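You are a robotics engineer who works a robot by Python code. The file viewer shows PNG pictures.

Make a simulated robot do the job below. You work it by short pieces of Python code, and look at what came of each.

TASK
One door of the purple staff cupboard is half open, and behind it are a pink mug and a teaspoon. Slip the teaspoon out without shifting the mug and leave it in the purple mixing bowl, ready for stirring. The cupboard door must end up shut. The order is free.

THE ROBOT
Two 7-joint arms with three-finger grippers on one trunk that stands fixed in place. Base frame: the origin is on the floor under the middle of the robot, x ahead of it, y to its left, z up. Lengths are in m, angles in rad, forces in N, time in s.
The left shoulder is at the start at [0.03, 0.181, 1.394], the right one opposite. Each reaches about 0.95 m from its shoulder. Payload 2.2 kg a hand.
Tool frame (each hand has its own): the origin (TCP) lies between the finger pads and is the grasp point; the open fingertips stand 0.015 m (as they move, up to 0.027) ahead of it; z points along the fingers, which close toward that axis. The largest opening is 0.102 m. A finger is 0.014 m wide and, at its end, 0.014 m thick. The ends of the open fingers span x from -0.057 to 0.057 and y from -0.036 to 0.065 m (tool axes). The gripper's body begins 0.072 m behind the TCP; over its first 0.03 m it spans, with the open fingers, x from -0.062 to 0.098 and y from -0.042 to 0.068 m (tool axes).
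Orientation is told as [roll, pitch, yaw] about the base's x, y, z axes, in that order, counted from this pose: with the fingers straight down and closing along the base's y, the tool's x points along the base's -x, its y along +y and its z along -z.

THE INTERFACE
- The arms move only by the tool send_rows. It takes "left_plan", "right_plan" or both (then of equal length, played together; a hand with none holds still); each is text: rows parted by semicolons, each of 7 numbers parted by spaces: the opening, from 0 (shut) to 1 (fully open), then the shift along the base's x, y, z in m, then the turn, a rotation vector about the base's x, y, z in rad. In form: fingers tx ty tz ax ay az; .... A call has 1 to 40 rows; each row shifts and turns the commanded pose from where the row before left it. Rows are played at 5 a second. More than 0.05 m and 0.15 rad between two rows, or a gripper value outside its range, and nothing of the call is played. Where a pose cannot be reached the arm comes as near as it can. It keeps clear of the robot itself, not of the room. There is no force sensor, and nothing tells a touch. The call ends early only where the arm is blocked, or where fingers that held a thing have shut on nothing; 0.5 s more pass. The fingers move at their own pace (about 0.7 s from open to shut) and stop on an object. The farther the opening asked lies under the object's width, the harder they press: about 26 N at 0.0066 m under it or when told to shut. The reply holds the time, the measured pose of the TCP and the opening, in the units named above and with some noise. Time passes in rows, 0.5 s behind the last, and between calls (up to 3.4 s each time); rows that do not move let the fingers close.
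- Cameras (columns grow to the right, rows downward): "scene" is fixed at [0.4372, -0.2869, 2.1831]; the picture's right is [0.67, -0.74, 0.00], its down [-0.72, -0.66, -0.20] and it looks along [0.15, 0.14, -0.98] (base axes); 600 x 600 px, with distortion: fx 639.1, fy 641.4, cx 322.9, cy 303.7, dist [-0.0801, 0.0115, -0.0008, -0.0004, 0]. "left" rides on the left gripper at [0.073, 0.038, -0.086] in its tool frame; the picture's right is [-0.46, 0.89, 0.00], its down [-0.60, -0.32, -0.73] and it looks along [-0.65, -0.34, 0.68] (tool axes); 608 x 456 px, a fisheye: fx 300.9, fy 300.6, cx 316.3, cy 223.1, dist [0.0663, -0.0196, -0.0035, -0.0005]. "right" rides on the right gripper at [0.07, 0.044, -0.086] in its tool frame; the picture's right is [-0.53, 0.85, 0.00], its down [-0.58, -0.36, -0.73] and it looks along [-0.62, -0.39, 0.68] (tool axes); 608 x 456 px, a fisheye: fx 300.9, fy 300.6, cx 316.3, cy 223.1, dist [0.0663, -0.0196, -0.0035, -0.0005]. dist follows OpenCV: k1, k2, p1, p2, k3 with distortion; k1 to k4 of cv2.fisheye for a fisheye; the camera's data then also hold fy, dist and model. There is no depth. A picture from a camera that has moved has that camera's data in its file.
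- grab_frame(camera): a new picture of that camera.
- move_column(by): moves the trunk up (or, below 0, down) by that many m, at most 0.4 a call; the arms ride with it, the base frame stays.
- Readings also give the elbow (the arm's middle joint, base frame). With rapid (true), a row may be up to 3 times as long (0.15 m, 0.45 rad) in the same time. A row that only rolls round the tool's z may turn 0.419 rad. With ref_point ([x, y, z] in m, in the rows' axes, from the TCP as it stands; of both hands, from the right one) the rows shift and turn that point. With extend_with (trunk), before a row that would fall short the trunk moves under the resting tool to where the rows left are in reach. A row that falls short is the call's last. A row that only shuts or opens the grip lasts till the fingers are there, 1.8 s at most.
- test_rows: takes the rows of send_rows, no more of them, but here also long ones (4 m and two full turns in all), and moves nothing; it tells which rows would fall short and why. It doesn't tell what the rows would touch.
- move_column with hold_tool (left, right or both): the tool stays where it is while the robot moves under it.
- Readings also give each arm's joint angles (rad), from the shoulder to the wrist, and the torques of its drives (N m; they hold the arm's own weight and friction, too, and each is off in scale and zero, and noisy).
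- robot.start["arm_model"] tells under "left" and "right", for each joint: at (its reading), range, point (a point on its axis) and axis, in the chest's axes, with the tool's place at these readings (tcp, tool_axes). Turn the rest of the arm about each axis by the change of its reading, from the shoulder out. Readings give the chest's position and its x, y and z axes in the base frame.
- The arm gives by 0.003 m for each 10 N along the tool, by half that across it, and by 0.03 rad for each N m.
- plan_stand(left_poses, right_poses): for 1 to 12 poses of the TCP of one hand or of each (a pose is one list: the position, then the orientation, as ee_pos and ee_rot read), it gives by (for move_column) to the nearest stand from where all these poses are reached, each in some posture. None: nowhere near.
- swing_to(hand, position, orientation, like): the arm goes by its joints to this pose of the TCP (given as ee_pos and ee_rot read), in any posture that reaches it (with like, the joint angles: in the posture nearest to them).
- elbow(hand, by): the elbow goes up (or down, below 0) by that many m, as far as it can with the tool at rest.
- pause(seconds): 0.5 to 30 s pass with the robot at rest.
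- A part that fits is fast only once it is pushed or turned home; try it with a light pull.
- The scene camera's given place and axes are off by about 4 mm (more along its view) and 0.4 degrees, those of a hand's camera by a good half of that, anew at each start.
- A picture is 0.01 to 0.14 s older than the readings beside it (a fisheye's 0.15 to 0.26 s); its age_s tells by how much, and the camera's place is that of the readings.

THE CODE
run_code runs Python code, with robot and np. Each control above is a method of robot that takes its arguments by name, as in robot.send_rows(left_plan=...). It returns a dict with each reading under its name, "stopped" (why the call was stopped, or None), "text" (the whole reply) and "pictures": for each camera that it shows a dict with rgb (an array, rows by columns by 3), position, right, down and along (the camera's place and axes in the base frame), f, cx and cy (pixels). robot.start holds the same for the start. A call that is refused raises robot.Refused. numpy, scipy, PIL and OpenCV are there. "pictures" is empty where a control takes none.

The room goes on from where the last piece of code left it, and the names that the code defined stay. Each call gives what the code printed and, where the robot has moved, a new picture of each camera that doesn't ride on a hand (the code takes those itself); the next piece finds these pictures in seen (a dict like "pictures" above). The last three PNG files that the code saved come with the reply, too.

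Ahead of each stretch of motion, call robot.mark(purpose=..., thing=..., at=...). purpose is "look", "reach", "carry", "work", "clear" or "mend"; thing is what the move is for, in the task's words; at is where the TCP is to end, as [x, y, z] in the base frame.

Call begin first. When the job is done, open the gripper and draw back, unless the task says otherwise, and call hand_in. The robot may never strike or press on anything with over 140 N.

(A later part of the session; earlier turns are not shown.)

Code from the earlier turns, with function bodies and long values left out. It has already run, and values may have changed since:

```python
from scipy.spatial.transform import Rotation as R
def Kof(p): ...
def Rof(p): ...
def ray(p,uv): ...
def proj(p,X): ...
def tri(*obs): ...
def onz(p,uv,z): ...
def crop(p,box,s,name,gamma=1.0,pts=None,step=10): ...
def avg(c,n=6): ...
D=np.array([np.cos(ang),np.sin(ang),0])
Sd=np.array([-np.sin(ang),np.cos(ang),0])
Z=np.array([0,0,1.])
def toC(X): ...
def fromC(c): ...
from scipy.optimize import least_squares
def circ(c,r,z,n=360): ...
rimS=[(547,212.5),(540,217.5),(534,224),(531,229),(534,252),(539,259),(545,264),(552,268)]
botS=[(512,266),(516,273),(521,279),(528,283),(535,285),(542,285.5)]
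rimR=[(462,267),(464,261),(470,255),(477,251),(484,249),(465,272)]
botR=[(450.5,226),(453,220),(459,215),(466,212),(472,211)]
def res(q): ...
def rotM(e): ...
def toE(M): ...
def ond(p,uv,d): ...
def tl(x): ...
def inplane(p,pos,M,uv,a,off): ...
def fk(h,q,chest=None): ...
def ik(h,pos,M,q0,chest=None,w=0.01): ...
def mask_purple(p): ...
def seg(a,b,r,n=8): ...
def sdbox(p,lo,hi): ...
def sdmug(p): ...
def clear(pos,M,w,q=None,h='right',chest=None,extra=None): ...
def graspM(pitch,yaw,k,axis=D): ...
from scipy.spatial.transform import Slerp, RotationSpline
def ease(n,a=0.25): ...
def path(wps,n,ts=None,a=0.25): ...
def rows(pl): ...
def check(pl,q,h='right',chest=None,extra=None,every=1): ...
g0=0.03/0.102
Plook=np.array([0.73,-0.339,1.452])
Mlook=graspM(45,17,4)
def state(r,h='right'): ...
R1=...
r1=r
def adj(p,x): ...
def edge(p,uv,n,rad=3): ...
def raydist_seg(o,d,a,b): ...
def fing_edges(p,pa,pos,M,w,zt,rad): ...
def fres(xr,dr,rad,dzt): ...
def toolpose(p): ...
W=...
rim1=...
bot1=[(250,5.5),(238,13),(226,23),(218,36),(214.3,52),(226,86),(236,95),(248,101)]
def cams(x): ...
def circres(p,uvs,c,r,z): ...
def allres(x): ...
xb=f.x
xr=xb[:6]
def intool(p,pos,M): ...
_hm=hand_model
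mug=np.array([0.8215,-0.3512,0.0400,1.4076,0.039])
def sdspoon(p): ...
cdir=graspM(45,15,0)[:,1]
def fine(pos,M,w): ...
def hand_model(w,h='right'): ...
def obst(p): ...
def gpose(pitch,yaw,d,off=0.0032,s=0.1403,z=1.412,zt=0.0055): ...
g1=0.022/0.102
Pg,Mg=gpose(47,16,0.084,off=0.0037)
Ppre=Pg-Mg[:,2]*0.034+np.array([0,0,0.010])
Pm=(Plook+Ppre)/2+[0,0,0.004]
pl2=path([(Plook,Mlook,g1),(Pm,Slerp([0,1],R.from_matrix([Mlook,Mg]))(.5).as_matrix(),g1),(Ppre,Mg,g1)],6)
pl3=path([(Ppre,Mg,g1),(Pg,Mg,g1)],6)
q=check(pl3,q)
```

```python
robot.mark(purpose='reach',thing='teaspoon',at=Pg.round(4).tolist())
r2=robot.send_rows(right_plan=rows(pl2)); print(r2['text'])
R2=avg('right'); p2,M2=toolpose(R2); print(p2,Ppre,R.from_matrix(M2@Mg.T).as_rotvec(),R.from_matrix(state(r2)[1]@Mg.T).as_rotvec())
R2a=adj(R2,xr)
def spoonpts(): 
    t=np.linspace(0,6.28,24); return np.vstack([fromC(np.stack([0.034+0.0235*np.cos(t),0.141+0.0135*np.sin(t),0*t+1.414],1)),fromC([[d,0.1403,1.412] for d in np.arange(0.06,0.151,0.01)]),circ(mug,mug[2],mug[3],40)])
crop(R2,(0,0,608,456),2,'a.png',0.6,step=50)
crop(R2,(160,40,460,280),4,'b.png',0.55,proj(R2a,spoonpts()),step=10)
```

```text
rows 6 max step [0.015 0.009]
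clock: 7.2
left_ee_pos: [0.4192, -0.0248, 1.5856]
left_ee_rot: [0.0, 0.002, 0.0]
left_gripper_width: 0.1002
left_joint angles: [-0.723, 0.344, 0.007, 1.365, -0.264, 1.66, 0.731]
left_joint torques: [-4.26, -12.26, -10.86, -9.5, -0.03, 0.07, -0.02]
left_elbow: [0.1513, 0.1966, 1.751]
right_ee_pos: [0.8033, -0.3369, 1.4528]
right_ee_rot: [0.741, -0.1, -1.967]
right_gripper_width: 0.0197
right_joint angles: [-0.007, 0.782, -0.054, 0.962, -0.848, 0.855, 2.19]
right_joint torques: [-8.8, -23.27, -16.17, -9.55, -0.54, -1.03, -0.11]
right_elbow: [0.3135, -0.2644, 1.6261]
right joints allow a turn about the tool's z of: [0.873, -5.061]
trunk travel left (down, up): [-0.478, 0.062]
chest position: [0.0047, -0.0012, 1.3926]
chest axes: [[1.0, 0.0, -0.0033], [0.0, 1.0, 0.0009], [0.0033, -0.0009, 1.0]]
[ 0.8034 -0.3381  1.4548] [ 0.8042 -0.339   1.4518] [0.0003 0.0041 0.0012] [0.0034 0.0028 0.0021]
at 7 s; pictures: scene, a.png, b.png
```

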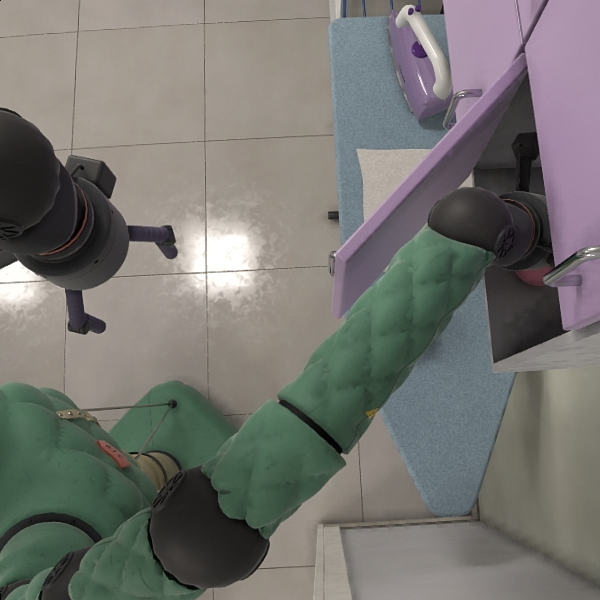

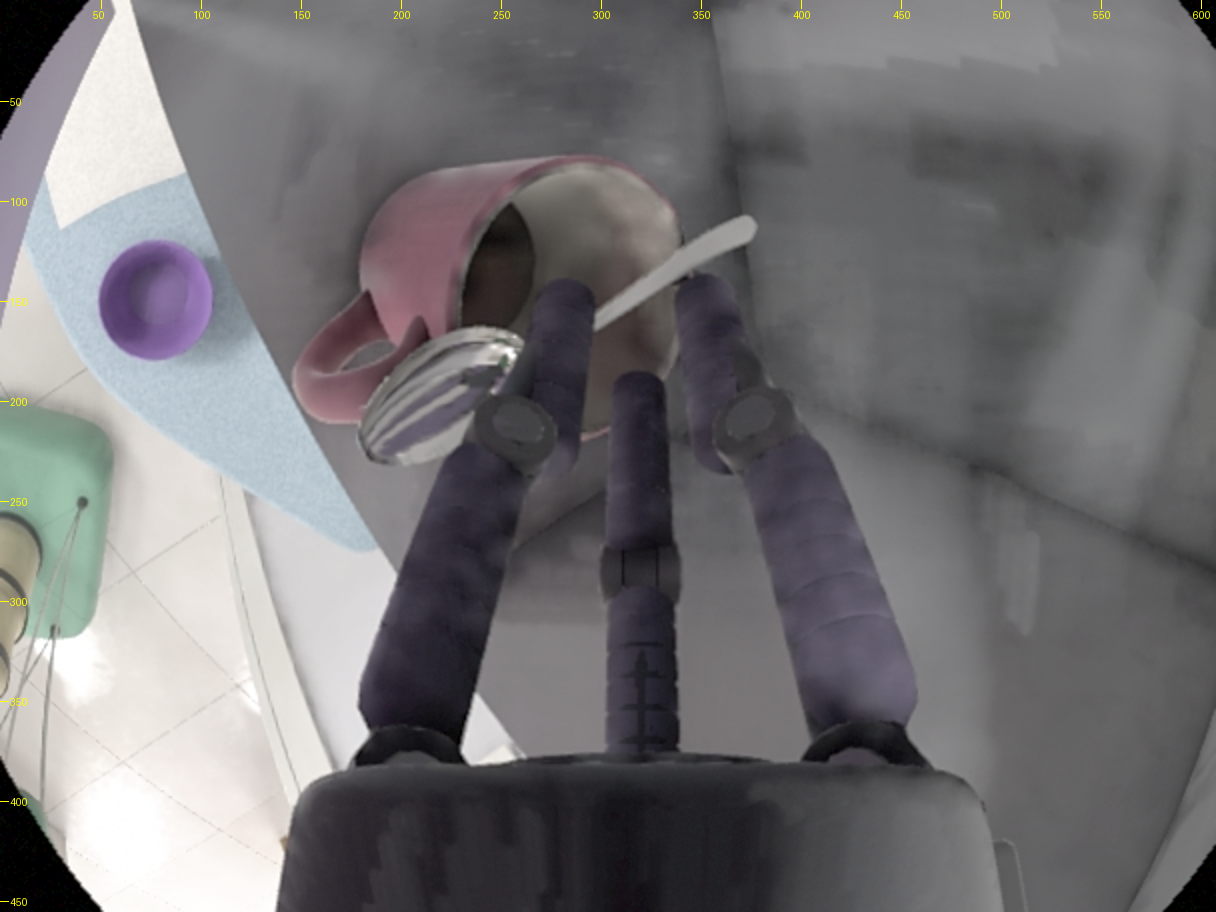

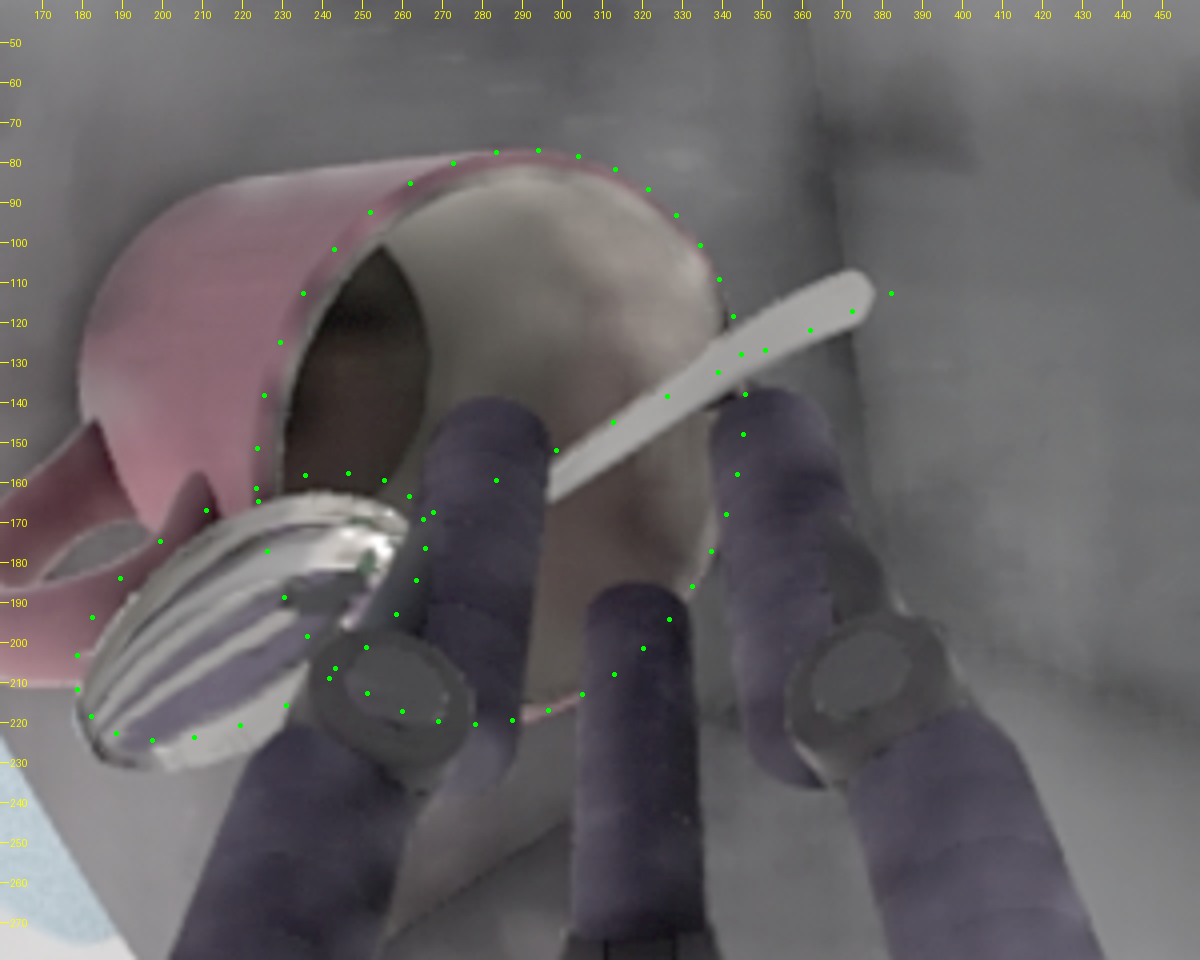

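```python
def refine(p,pts,rad=2.5):
    pts=np.array(pts,float); out=[]
    for i,u in enumerate(pts):
        t=pts[min(i+1,len(pts)-1)]-pts[max(i-1,0)]; e,g,ok=edge(p,u,[-t[1],t[0]],rad); out.append(e if ok else u)
    return np.array(out)
hU2=refine(R2,[(300,153),(310,145.7),(320,138.5),(330,131),(345,120.5),(355,114),(365,109)])
hD2=refine(R2,[(300,163.5),(310,156.5),(320,149.5),(330,143.3),(350,131.5),(360,126.5),(370,122.5)])
hU1=refine(R1,[(328,38),(338,35.5),(348,32.5),(358,30),(385,23),(395,21)])
hD1=refine(R1,[(328,48),(338,44.5),(348,42),(358,39.5),(385,34.5),(395,33)])
rim2=[(290,76.5),(303,77.5),(314,82),(324,89),(333,99),(339,112),(331.5,186),(303,214),(296,217.5),(290.5,220)]
rim2i=[(230.5,158),(230.5,143),(234,128),(241,113),(252,99),(265,88)]
W.pop('tip');W.pop('neck')
W['tip']=[('S',(508.5,240.3)),('R1',(237.5,62))]
W['neck']=[('S',(546,239)),('R1',(321.5,44))]
W['end']=[('R1',(407.8,26)),('R2',(377.3,110.5))]
W['bowl'].append(('R2',(77.7,149.5))); W['cloth1'].append(('R2',(30,114.5)))
def shift(p,t): q=dict(p); q['position']=p['position']+t; return q
def rot(p,v):
    q=dict(p); q['right'],q['down'],q['along']=(R.from_rotvec(v).as_matrix()@Rof(p)).T; return q
def cams2(x,y):
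    C=cams(x); C['R0']=shift(C['R0'],y[0:3]); C['R1']=rot(shift(C['R1'],y[3:6]),y[17:20]); C['R2']=rot(shift(adj(R2,x[:6]),y[6:9]),y[20:23]); return C
def hres(p,U,sg,h):
    out=[]
    for u in U:
        o,d=ray(p,u); o=toC(o); d=np.array([d@D,d@Sd,d[2]]); z=1.412
        for i in range(4):
            X=o+d*(z-o[2])/d[2]; t=X[0]-0.1; z=h[0]+h[1]*t+h[2]*t*t*100-(0.001 if sg>0 else 0)
        out.append(X[1]-(h[3]+h[4]*t+sg*(h[5]+h[6]*t)))
    return out
off1=(Plook+state(r1)[0]-2*toolpose(R1)[0])/3; off2=(Ppre+state(r2)[0]-2*p2)/3
def allres2(v):
    y=v[:23]; x=v[23:]; C=cams2(x,y); m=x[21:27]; Wp=x[27:].reshape(-1,3); h=y[9:16]
    o=[fres(x[:6],x[6],0.007+x[7],x[8])*0.7,x[:3]/0.0025,x[3:6]/0.004,[x[6]/0.001,x[8]/0.001],x[9:12]/[.004,.004,.008],x[12:15]/0.007,x[15:18]/0.0025,x[18:21]/0.004,y[:3]/0.001,(y[3:6]-off1)/0.0007,(y[6:9]-off2)/0.0007,y[17:23]/0.0015]
    for Xw,vv in zip(Wp,W.values()):
        for c,u in vv: o.append((proj(C[c],Xw)[0]-u)/0.8)
    o.append(np.array(circres(C['S'],rimS,m[:2],m[2],m[3])+circres(C['S'],botS,m[:2],m[4],m[5]))/0.001)
    o.append(np.array(circres(C['R0'],rimR,m[:2],m[2],m[3])+circres(C['R0'],botR,m[:2],m[4],m[5]))/0.002)
    o.append(np.array(circres(C['R1'],rim1,m[:2],m[2],m[3]))/0.0008); o.append(np.array(circres(C['R1'],bot1[2:],m[:2],m[4],m[5]))/0.001)
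    o.append(np.array(circres(C['R2'],rim2,m[:2],m[2],m[3])+circres(C['R2'],rim2i,m[:2],m[2]-y[16],m[3]))/0.0005)
    o.append(np.array(hres(C['R2'],hU2,1,h)+hres(C['R2'],hD2,-1,h)+hres(C['R1'],hU1,1,h)+hres(C['R1'],hD1,-1,h))/0.0004)
    return np.concatenate(o)
v0=np.r_[np.zeros(9),1.412,0,0,0.14,0,0.003,0,0.003,np.zeros(6),xb,fromC([0.148,0.141,1.408])]
f=least_squares(allres2,v0,loss='soft_l1',x_scale=0.001,max_nfev=25); y=f.x[:23]; x2=f.x[23:]
print('y',y); print(x2[:9]*1000); print('mug',x2[21:27],toC([*x2[21:23],x2[24]])); print(np.round(f.fun[-70:],1))
for k,v in zip(W,x2[27:].reshape(-1,3)): print(k,v,toC(v))
C2=cams2(x2,y)
h=y[9:16]
for d in [0.06,0.07,0.084,0.1,0.118,0.14]:
    t=d-0.1; print(d,'z',h[0]+h[1]*t+h[2]*t*t*100,'s',h[3]+h[4]*t,'w',2*(h[5]+h[6]*t))
print('true tcp',p2+y[6:9],'cmd',Ppre)
for z in [1.414,1.416,1.418]:
    print(z,[toC(onz(C2['R2'],u,z)).round(4).tolist() for u in [(183,227),(225,165),(243,162),(260,167),(215,229)]],[toC(onz(C2['R1'],u,z)).round(4).tolist() for u in [(237.5,62),(280,22),(283,84),(321.5,44)]])
for z in [1.33,1.34,1.35,1.36]: print('liquid',z,circres(C2['R2'],[(267,128),(262,110)],x2[21:23],0.036,z))
```

```text
y [-0.0001  0.0004 -0.0003 -0.      0.0002 -0.0009  0.0003 -0.0002 -0.0013
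  1.4128 -0.2126  0.0156  0.1407  0.0155  0.0031  0.0326  0.0029 -0.0005
 -0.0001  0.0003  0.0005 -0.0002 -0.0002]
[-0.8786  2.0625 -1.829   1.7401  2.4402 -2.223   1.3857 -0.2439  0.9982]
mug [ 0.8219 -0.3507  0.0398  1.4065  0.0384  1.3136] [0.0789 0.1407 1.4065]
[ 0.5  0.5  0.3 -0.7  0.9 -0.7  0.3  0.3 -0.  -0.3 -1.3 -0.5 -0.7  0.4
  1.2  1.4  0.6 -0.5 -0.8 -0.8 -0.2 -0.5 -0.   0.1  0.5  0.4  0.3  0.4
  0.3  0.7  0.2 -0.1 -0.2 -1.6 -1.1  0.3  0.8  1.9 -1.8 -0.7 -0.1  0.2
  0.5  1.6 -0.3 -0.9 -0.3 -1.9  0.6  0.5 -0.2  1.2  0.1  0.   0.1  1.
  0.5 -1.4  2.   0.1  0.3 -0.7  2.1 -0.1 -1.5  0.1  0.4 -0.4 -1.3  0.2]
ffr [ 0.6646 -0.3943  1.3154] [-0.0011 -0.0016  1.3154]
fro [ 0.6569 -0.4032  1.3028] [-0.0002 -0.0133  1.3028]
bowl [ 0.7146 -0.2424  0.9303] [-0.0736  0.141   0.9303]
bowlb [ 0.7138 -0.2419  0.8825] [-0.0745  0.1408  0.8825]
cloth1 [ 0.7429 -0.1251  0.8793] [-0.1367  0.2438  0.8793]
cloth2 [0.9448 0.0718 0.8782] [-0.134   0.5259  0.8782]
uph [ 0.6767 -0.3626  1.6662] [-0.0151  0.0294  1.6662]
dfo [ 0.5694 -0.184   1.3106] [-0.2173  0.0792  1.3106]
anchor [ 0.141  -0.1632  0.1895] [-0.5342 -0.2098  0.1895]
tip [ 0.7741 -0.3007  1.4121] [0.0097 0.1421 1.4121]
neck [ 0.8051 -0.335   1.4159] [0.0559 0.1399 1.4159]
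end [ 0.8736 -0.4022  1.4051] [0.1518 0.141  1.4051]
0.06 z 1.423833296945989 s 0.1400818329010518 w 0.00368861360787455
0.07 z 1.4206123045971053 s 0.14023717504391048 w 0.004339708262803611
0.084 z 1.416628419740132 s 0.14045465404391264 w 0.005251240779704295
0.1 z 1.4128261290913962 s 0.14070320147248655 w 0.006292992227590791
0.118 z 1.4095057208974489 s 0.1409828173296322 w 0.007464962606463098
0.14 z 1.4068237653459816 s 0.1413245700439213 w 0.008897370847307032
true tcp [ 0.8037 -0.3382  1.4535] cmd [ 0.8042 -0.339   1.4518]
1.414 [[0.0094, 0.1361, 1.414], [0.0387, 0.1531, 1.414], [0.0474, 0.1505, 1.414], [0.0548, 0.1443, 1.414], [0.0224, 0.1267, 1.414]] [[0.0089, 0.1422, 1.414], [0.0358, 0.155, 1.414], [0.0285, 0.1259, 1.414], [0.0576, 0.1398, 1.414]]
1.416 [[0.0093, 0.1371, 1.416], [0.0381, 0.1539, 1.416], [0.0467, 0.1513, 1.416], [0.054, 0.1451, 1.416], [0.0221, 0.1278, 1.416]] [[0.0079, 0.1422, 1.416], [0.0344, 0.1548, 1.416], [0.0272, 0.1262, 1.416], [0.0559, 0.1399, 1.416]]
1.418 [[0.0091, 0.1381, 1.418], [0.0375, 0.1546, 1.418], [0.0459, 0.1521, 1.418], [0.0531, 0.146, 1.418], [0.0217, 0.129, 1.418]] [[0.0069, 0.1422, 1.418], [0.033, 0.1547, 1.418], [0.0259, 0.1265, 1.418], [0.0541, 0.1399, 1.418]]
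liquid 1.33 [np.float64(-0.007925258427037382), np.float64(-0.0068058651855453164)]
liquid 1.34 [np.float64(-0.01334926894562673), np.float64(-0.010489001660124949)]
liquid 1.35 [np.float64(-0.018485371240714595), np.float64(-0.013405412558205595)]
liquid 1.36 [np.float64(-0.022988046871328504), np.float64(-0.015229575265105828)]
at 7 s; pictures: none, as the robot has not moved
```

```python
xr=x2[:6]; mug=np.array([0.8219,-0.3507,0.0400,1.4065,0.039]); zf=1.3145
hd_=np.array([0.056,0.063,0.07,0.084,0.1,0.118,0.14,0.151]); hz_=np.array([1.4155,1.4185,1.4188,1.4155,1.4117,1.4082,1.4055,1.4045]); hw_=np.array([.005,.005,.005,.0054,.0063,.0075,.009,.008])
dd=np.linspace(0.056,0.151,96)
HP=np.array([[d,0.1407+0.0155*(d-0.1)+k*(np.interp(d,hd_,hw_)/2-0.001),np.interp(d,hd_,hz_)] for d in dd for k in [-1,0,1]])
HD=np.array([[0.033+0.0235*k*np.cos(t),0.1408+0.0135*k*np.sin(t),1.4145+0.001*k*np.cos(t)-0.006*(1-k*k)] for t in np.linspace(0,6.28,60) for k in [0.3,0.65,0.97]])
from scipy.spatial import cKDTree
tH,tD=cKDTree(HP),cKDTree(HD)
def sdspoon(p):
    c=toC(p); return tD.query(c)[0]-0.001,tH.query(c)[0]-0.001
def gpose(pitch,yaw,d,off=0.0037,zt=0.002):
    ax=D*np.cos(0.21)-Z*np.sin(0.21)+Sd*0.012; ax/=np.linalg.norm(ax)
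    M=graspM(pitch,yaw,4,ax); return fromC([d,0.1405,np.interp(d,hd_,hz_)])-graspM(pitch,yaw,0,ax)[:,1]*off-M[:,2]*zt,M
def contacts(p,M,w=0.0122):
    out=[]
    for a in np.radians([90,210,330]):
        zs=np.linspace(-0.03,0.03,121); X=p+(np.array([np.cos(a),np.sin(a),0])*(w/2+0.007)+zs[:,None]*Z)@M.T
        dist,i=tH.query(toC(X)); j=dist.argmin(); out.append((round(zs[j]*1000,1),round(HP[i[j],0]*1000),round((dist[j]-0.008)*1000,1)))
    return np.array(out).tolist()
for pitch,yaw in [(47,16),(48,13),(49,12)]:
  for d,zt in [(0.081,0.002),(0.083,0.002),(0.083,0.0035),(0.085,0.0035)]:
    p,M=gpose(pitch,yaw,d,zt=zt); c=clear(p,M,0.022)
    print(pitch,yaw,d,zt,c['ceil'],c['door'],fine(p,M,0.022),fine(p,M,0.0122)[:2],contacts(p,M))
```

```text
47 16 0.081 0.002 0.017 0.033 [[4.6, 11.9, 9.8], [29.9, 13.5, 1.8], [2.8, 4.7, 4.2]] [[5.8, 14.5, 12.5], [25.1, 12.1, 3.8]] [[19.0, 101.0, 0.3], [1.5, 81.0, -0.3], [-9.5, 66.0, 1.3]]
47 16 0.083 0.002 0.015 0.035 [[3.2, 10.3, 9.3], [31.1, 14.6, 1.8], [2.7, 4.7, 4.0]] [[4.0, 12.6, 11.7], [26.3, 12.9, 3.5]] [[19.0, 103.0, 0.2], [1.5, 83.0, -0.3], [-10.5, 67.0, 1.1]]
47 16 0.083 0.0035 0.015 0.034 [[4.6, 10.9, 9.8], [31.1, 14.7, 2.5], [3.0, 4.6, 4.0]] [[5.4, 13.4, 12.3], [26.3, 13.3, 4.5]] [[20.5, 103.0, 0.2], [3.0, 83.0, -0.3], [-9.0, 67.0, 1.1]]
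47 16 0.085 0.0035 0.014 0.036 [[3.4, 9.3, 9.3], [32.2, 15.7, 2.4], [2.8, 4.6, 3.8]] [[3.7, 11.6, 11.4], [27.4, 14.0, 4.1]] [[20.5, 105.0, 0.1], [3.0, 85.0, -0.3], [-9.5, 69.0, 1.0]]
48 13 0.081 0.002 0.015 0.028 [[3.9, 11.2, 10.3], [29.8, 14.0, 1.1], [2.7, 4.6, 4.1]] [[5.5, 14.1, 13.5], [25.0, 12.5, 3.4]] [[19.0, 101.0, 0.3], [1.5, 81.0, -0.3], [-10.0, 65.0, 1.2]]
48 13 0.083 0.002 0.013 0.029 [[2.5, 9.6, 10.0], [30.9, 15.2, 1.0], [2.6, 4.6, 3.9]] [[3.7, 12.2, 12.7], [26.2, 13.5, 3.0]] [[19.0, 103.0, 0.2], [1.5, 83.0, -0.3], [-10.5, 67.0, 1.1]]
48 13 0.083 0.0035 0.014 0.029 [[4.0, 10.3, 11.0], [31.0, 15.2, 1.7], [2.9, 4.6, 3.9]] [[5.1, 13.0, 13.3], [26.2, 13.7, 4.0]] [[20.5, 103.0, 0.2], [3.0, 83.0, -0.3], [-9.0, 67.0, 1.1]]
48 13 0.085 0.0035 0.012 0.03 [[2.7, 8.7, 10.5], [32.1, 16.3, 1.6], [2.7, 4.6, 3.7]] [[3.3, 11.2, 12.4], [27.3, 14.6, 3.7]] [[20.5, 105.0, 0.0], [3.0, 85.0, -0.3], [-10.0, 68.0, 0.9]]
49 12 0.081 0.002 0.012 0.027 [[3.5, 11.1, 10.3], [29.9, 14.4, 1.1], [2.6, 4.6, 4.0]] [[5.4, 14.0, 13.7], [25.1, 12.9, 3.5]] [[18.5, 101.0, 0.3], [2.0, 81.0, -0.3], [-10.0, 65.0, 1.1]]
49 12 0.083 0.002 0.01 0.029 [[2.0, 9.5, 10.1], [31.1, 15.6, 1.0], [2.5, 4.6, 3.8]] [[3.5, 12.2, 13.3], [26.3, 14.0, 3.1]] [[18.5, 103.0, 0.2], [2.0, 83.0, -0.3], [-10.5, 67.0, 1.0]]
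49 12 0.083 0.0035 0.01 0.028 [[3.5, 10.1, 11.1], [31.1, 15.6, 1.8], [2.7, 4.6, 3.8]] [[4.9, 13.0, 13.9], [26.3, 14.1, 4.1]] [[20.0, 103.0, 0.2], [3.5, 83.0, -0.3], [-9.0, 67.0, 1.0]]
49 12 0.085 0.0035 0.009 0.029 [[2.1, 8.6, 11.0], [32.3, 16.7, 1.6], [2.6, 4.6, 3.7]] [[3.1, 11.2, 12.9], [27.5, 15.1, 3.8]] [[20.0, 105.0, 0.0], [3.5, 85.0, -0.3], [-10.0, 68.0, 0.9]]
at 7 s; pictures: none, as the robot has not moved
```

```python
Pg,Mg2=gpose(47.5,14,0.0805,zt=0.0005); print(fine(Pg,Mg2,0.022),contacts(Pg,Mg2),clear(Pg,Mg2,0.022))
pt=p2+y[6:9]
pl3=path([(pt,Mg,g1),(Pg,Mg2,g1)],6,a=0.4)
for p,M,g in pl3: print(fine(p,M,0.022))
robot.mark(purpose='reach',thing='teaspoon',at=Pg.round(4).tolist())
r3=robot.send_rows(right_plan=rows(pl3)); print(r3['text'])
R3=avg('right'); p3,M3=toolpose(R3); print(p3,Pg,R.from_matrix(M3@Mg2.T).as_rotvec())
def spoonpts(): 
    t=np.linspace(0,6.28,24); return np.vstack([fromC(np.stack([0.033+0.0235*np.cos(t),0.1408+0.0138*np.sin(t),0*t+1.4155],1)),fromC(HP[1::15]+[0,0,0.001]),circ(mug,mug[2],mug[3],40)])
crop(R3,(0,0,608,456),2,'a.png',0.6,step=50)
crop(R3,(160,80,460,320),4,'b.png',0.55,proj(adj(R3,xr),spoonpts()),step=10)
```

```text
[[3.1, 11.2, 9.5], [29.5, 13.5, 0.5], [2.6, 4.6, 4.2]] [[18.0, 101.0, 0.3], [0.0, 80.0, -0.3], [-11.0, 65.0, 1.2]] {'ceil': 0.016, 'uph': 0.058, 'rwall': 0.072, 'floor': 0.071, 'door': 0.03, 'wall': 0.425, 'board': 0.506, 'mug': 0.003}
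[[45.8, 25.1, 20.7], [36.7, 20.3, 9.5], [26.1, 13.8, 8.4]]
[[42.6, 23.3, 18.9], [35.7, 19.3, 7.9], [23.9, 11.7, 6.4]]
[[35.0, 20.0, 15.7], [34.3, 18.2, 6.5], [18.8, 7.6, 4.3]]
[[24.7, 16.4, 13.2], [32.7, 16.7, 5.1], [12.3, 4.2, 4.1]]
[[14.3, 13.9, 12.3], [31.2, 15.2, 3.9], [6.6, 4.2, 4.1]]
[[6.5, 12.2, 11.1], [30.0, 14.0, 2.9], [3.4, 4.5, 4.1]]
[[3.1, 11.2, 9.5], [29.5, 13.5, 0.5], [2.6, 4.6, 4.2]]
rows 6 max step [0.01 0.01]
clock: 8.8
left_ee_pos: [0.4186, -0.0255, 1.585]
left_ee_rot: [0.0, 0.002, 0.0]
left_gripper_width: 0.1002
left_joint angles: [-0.723, 0.344, 0.007, 1.365, -0.264, 1.66, 0.731]
left_joint torques: [-4.75, -13.19, -10.81, -9.14, -0.02, 0.05, 0.03]
left_elbow: [0.1513, 0.1966, 1.751]
right_ee_pos: [0.8257, -0.3495, 1.4194]
right_ee_rot: [0.732, -0.099, -2.005]
right_gripper_width: 0.0197
right_joint angles: [0.021, 0.899, -0.066, 0.843, -0.84, 0.867, 2.19]
right_joint torques: [-9.12, -25.16, -16.85, -9.63, -0.66, -0.86, -0.04]
right_elbow: [0.3408, -0.2581, 1.593]
right joints allow a turn about the tool's z of: [0.873, -5.061]
trunk travel left (down, up): [-0.478, 0.062]
chest position: [0.0055, -0.0012, 1.3925]
chest axes: [[1.0, 0.0, -0.0036], [0.0, 1.0, 0.0008], [0.0036, -0.0008, 1.0]]
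[ 0.8257 -0.3497  1.4196] [ 0.8252 -0.3494  1.4176] [0.002  0.0048 0.0014]
at 9 s; pictures: scene, a.png, b.png
```

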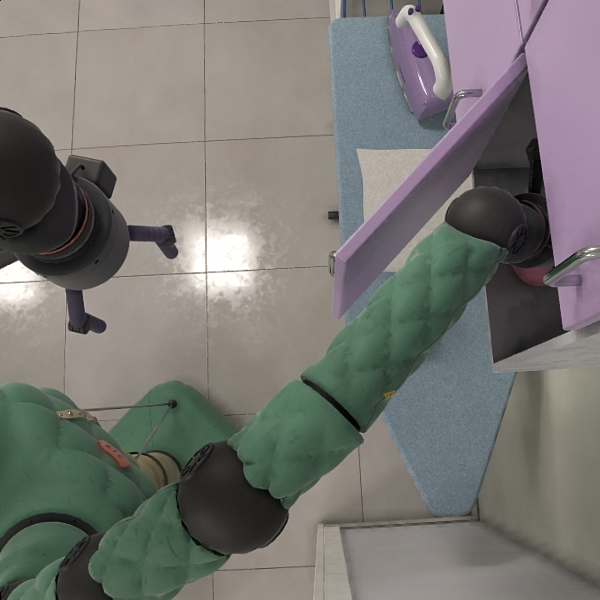

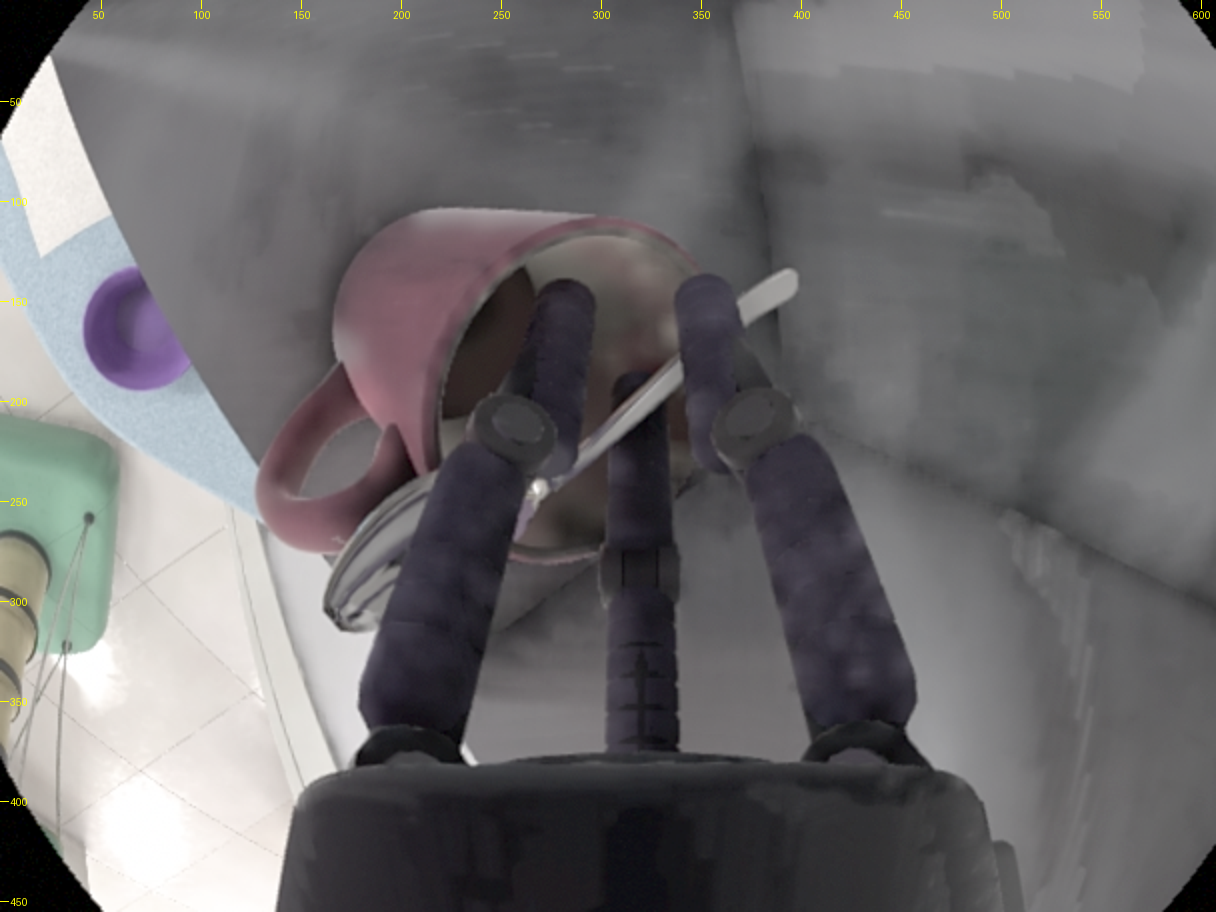

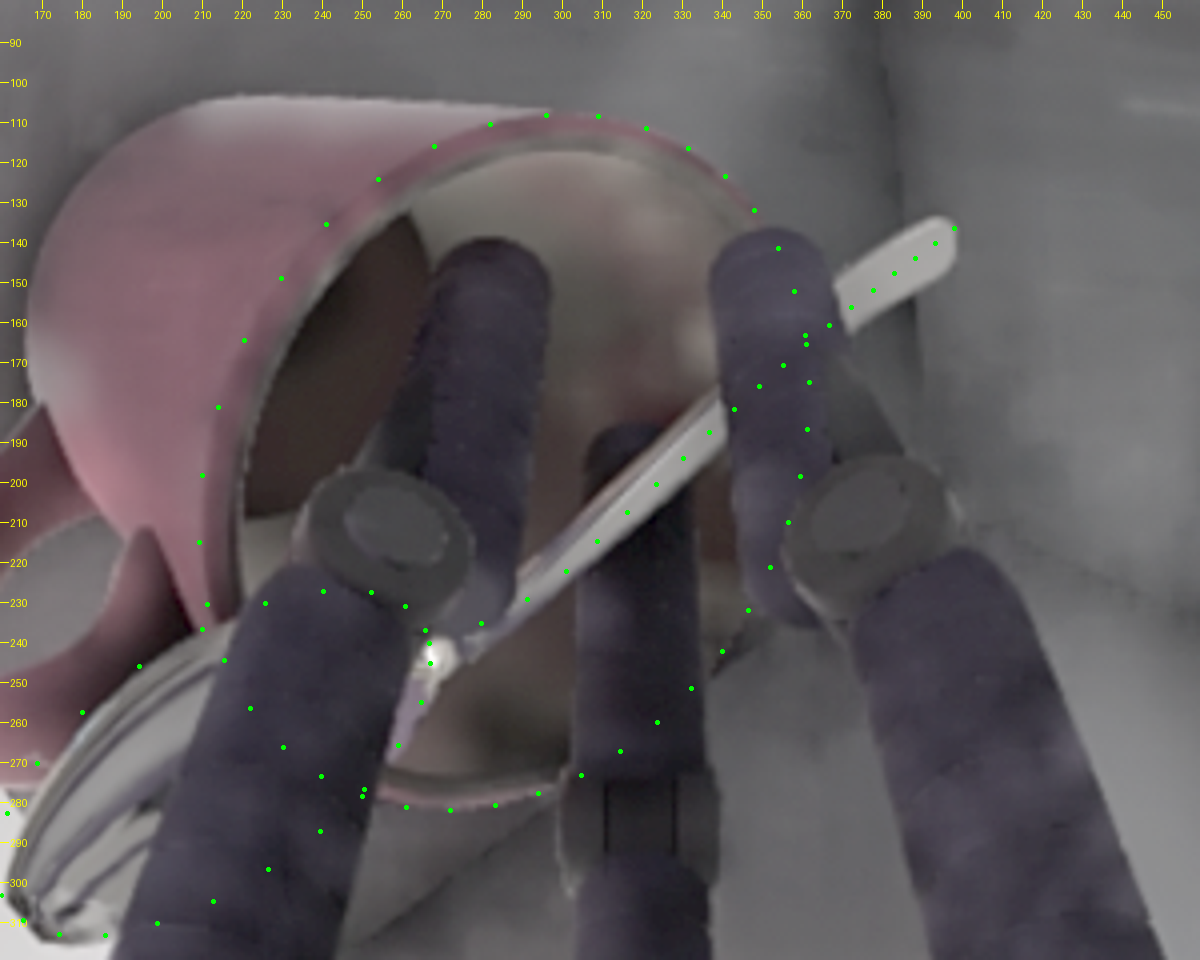

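```python
dv=Pg-p3+[0,0,-0.0003]; print(dv,fine(p3+dv,M3,0.022),contacts(p3+dv,M3))
robot.mark(purpose='reach',thing='teaspoon',at=Pg.round(4).tolist())
r4=robot.send_rows(right_plan=f"{g1:.5f} {dv[0]:.5f} {dv[1]:.5f} {dv[2]:.5f} 0 0 0; 0 0 0 0 0 0 0"); print(r4['text'])
R4=avg('right'); p4,M4=toolpose(R4); print(p4,Pg)
crop(R4,(0,0,608,456),2,'a.png',0.6,step=50)
crop(R4,(150,80,450,330),4,'b.png',0.55,proj(adj(R4,xr),spoonpts()),step=10)
```

```text
[-0.0005  0.0003 -0.0023] [[2.8, 11.2, 9.3], [29.4, 13.5, 0.3], [2.5, 4.7, 4.2]] [[17.0, 100.0, 0.2], [-0.5, 80.0, -0.2], [-11.5, 65.0, 1.2]]
clock: 10.1
left_ee_pos: [0.4184, -0.0255, 1.585]
left_ee_rot: [0.0, 0.002, 0.0]
left_gripper_width: 0.1002
left_joint angles: [-0.723, 0.344, 0.007, 1.365, -0.264, 1.66, 0.73]
left_joint torques: [-4.51, -12.83, -10.75, -9.24, -0.05, 0.03, 0.02]
left_elbow: [0.1513, 0.1966, 1.751]
right_ee_pos: [0.824, -0.349, 1.4167]
right_ee_rot: [0.732, -0.099, -2.007]
right_gripper_width: 0.0033
right_joint angles: [0.021, 0.895, -0.061, 0.848, -0.845, 0.862, 2.197]
right_joint torques: [-9.43, -24.97, -15.79, -8.6, -0.58, -0.82, -0.03]
right_elbow: [0.3384, -0.2588, 1.594]
right joints allow a turn about the tool's z of: [0.698, -5.061]
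trunk travel left (down, up): [-0.478, 0.062]
chest position: [0.0052, -0.0012, 1.3925]
chest axes: [[1.0, 0.0, -0.0034], [0.0, 1.0, 0.0008], [0.0034, -0.0008, 1.0]]
[ 0.8247 -0.3494  1.4161] [ 0.8252 -0.3494  1.4176]
at 10 s; pictures: scene, a.png, b.png
```

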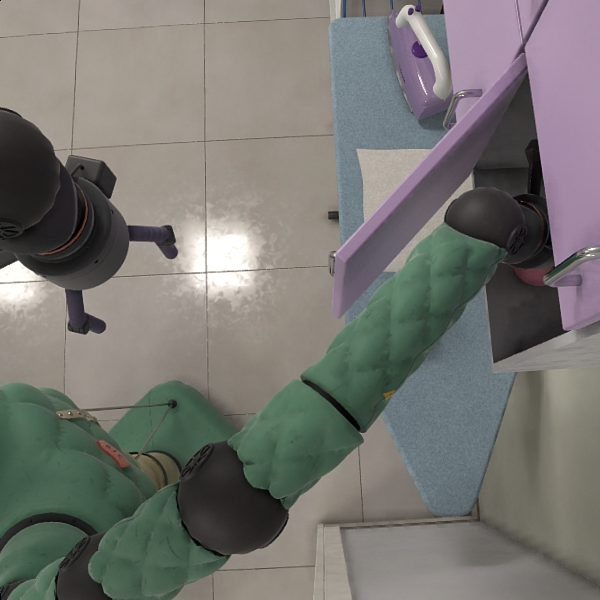

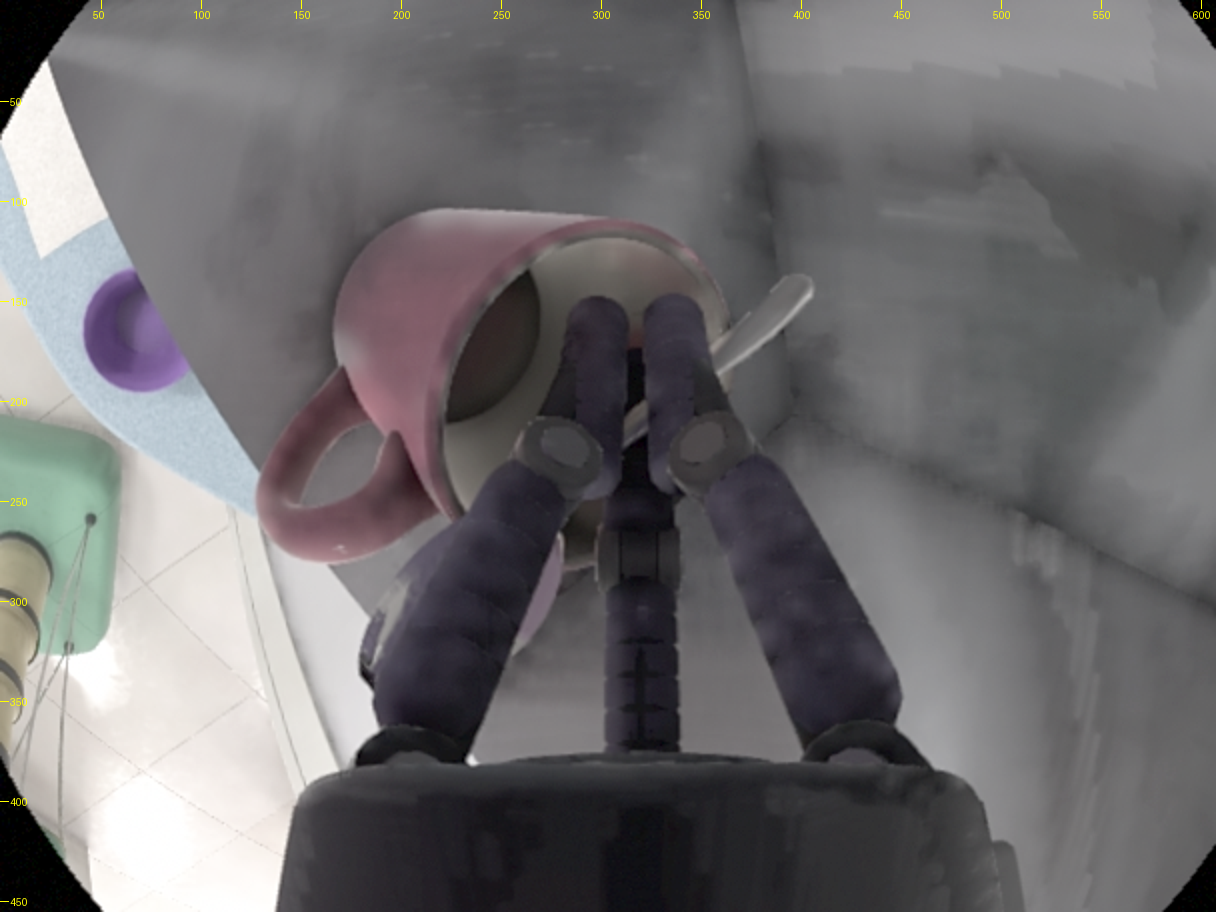

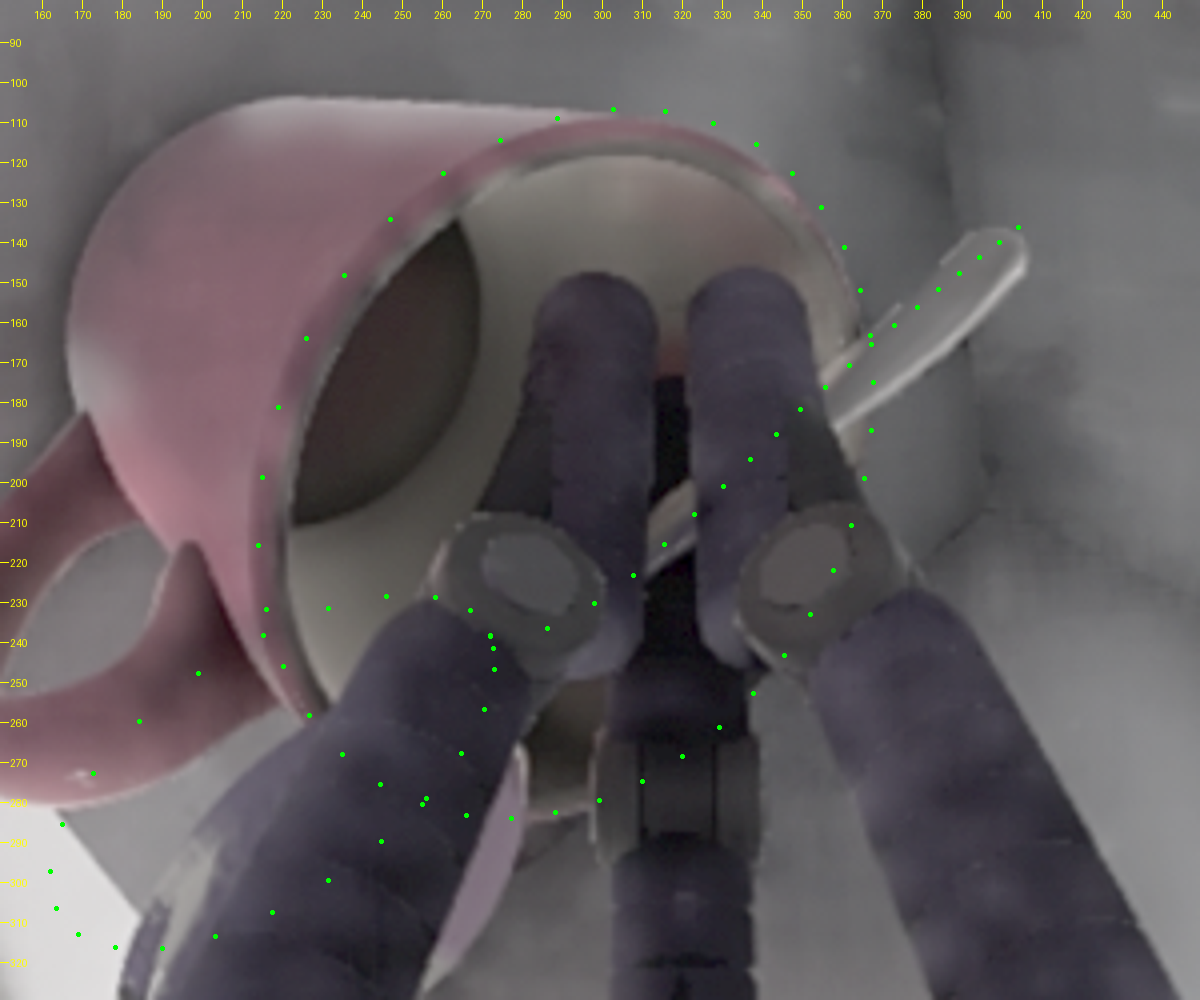

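```python
Pc=Pg+[-0.0005,0,-0.001]
back=-Mg2[:,2]*[1,1,0]; back/=np.linalg.norm(back)
Pup=Ppre+[0,-0.002,0.004]
pl4=path([(Pc,Mg2,0),(Pc+back*0.005+Z*0.014,Slerp([0,1],R.from_matrix([Mg2,Mlook]))(.33).as_matrix(),0),(Pup,Mlook,0)],6,a=0.4)
check(pl4,r4['right_joint angles'])
robot.mark(purpose='carry',thing='teaspoon',at=[0.735,-0.25,0.94])
r5=robot.send_rows(right_plan=rows(pl4)); print(r5['text'])
R5=avg('right'); p5,M5=toolpose(R5); print(p5,Pup)
crop(R5,(0,0,608,456),2,'a.png',0.6,step=50)
crop(R5,(130,50,450,370),4,'b.png',0.55,proj(adj(R5,xr),circ(mug,mug[2],mug[3],40)),step=10)
```

```text
0 [0.08  0.144 1.417] [ 0.03  0.92 -0.07  0.82 -0.84  0.86  2.19] 0.0 {'ceil': 0.014, 'uph': 0.045, 'door': 0.026, 'mug': 0.01}
1 [0.079 0.143 1.42 ] [ 0.02  0.91 -0.07  0.83 -0.84  0.86  2.19] 0.0 {'ceil': 0.014, 'uph': 0.042, 'door': 0.026, 'mug': 0.011}
2 [0.076 0.143 1.428] [ 0.02  0.89 -0.06  0.85 -0.84  0.85  2.19] 0.0 {'ceil': 0.014, 'uph': 0.038, 'door': 0.025, 'mug': 0.017}
3 [0.072 0.141 1.437] [ 0.01  0.85 -0.06  0.88 -0.85  0.84  2.2 ] 0.0 {'ceil': 0.018, 'uph': 0.034, 'door': 0.024, 'mug': 0.024}
4 [0.066 0.139 1.447] [ 0.01  0.81 -0.05  0.92 -0.86  0.82  2.22] 0.0 {'ceil': 0.019, 'uph': 0.031, 'door': 0.023, 'mug': 0.03}
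5 [0.062 0.136 1.453] [ 0.01  0.78 -0.04  0.96 -0.87  0.81  2.23] 0.0 {'ceil': 0.019, 'uph': 0.03, 'door': 0.022, 'mug': 0.033}
6 [0.06  0.135 1.456] [ 0.    0.77 -0.04  0.97 -0.88  0.8   2.23] 0.0 {'ceil': 0.019, 'uph': 0.03, 'rwall': 0.058, 'door': 0.022, 'mug': 0.034}
rows 6 max step [0.011 0.014]
clock: 11.7
left_ee_pos: [0.4184, -0.0255, 1.585]
left_ee_rot: [0.0, 0.002, 0.0]
left_gripper_width: 0.1002
left_joint angles: [-0.723, 0.346, 0.007, 1.363, -0.262, 1.66, 0.73]
left_joint torques: [-4.46, -12.4, -10.88, -9.33, -0.07, -0.01, 0.01]
left_elbow: [0.1524, 0.1967, 1.7484]
right_ee_pos: [0.8034, -0.3399, 1.453]
right_ee_rot: [0.775, -0.08, -1.979]
right_gripper_width: 0.0028
right_joint angles: [-0.002, 0.744, -0.024, 1.0, -0.885, 0.799, 2.25]
right_joint torques: [-9.21, -24.09, -16.18, -9.1, -0.55, -0.86, -0.11]
right_elbow: [0.3083, -0.2693, 1.6322]
right joints allow a turn about the tool's z of: [0.698, -5.236]
trunk travel left (down, up): [-0.478, 0.062]
chest position: [0.005, -0.0012, 1.3925]
chest axes: [[1.0, 0.0, -0.0033], [0.0, 1.0, 0.0008], [0.0033, -0.0008, 1.0]]
[ 0.8033 -0.3418  1.4545] [ 0.8042 -0.341   1.4558]
at 12 s; pictures: scene, a.png, b.png
```

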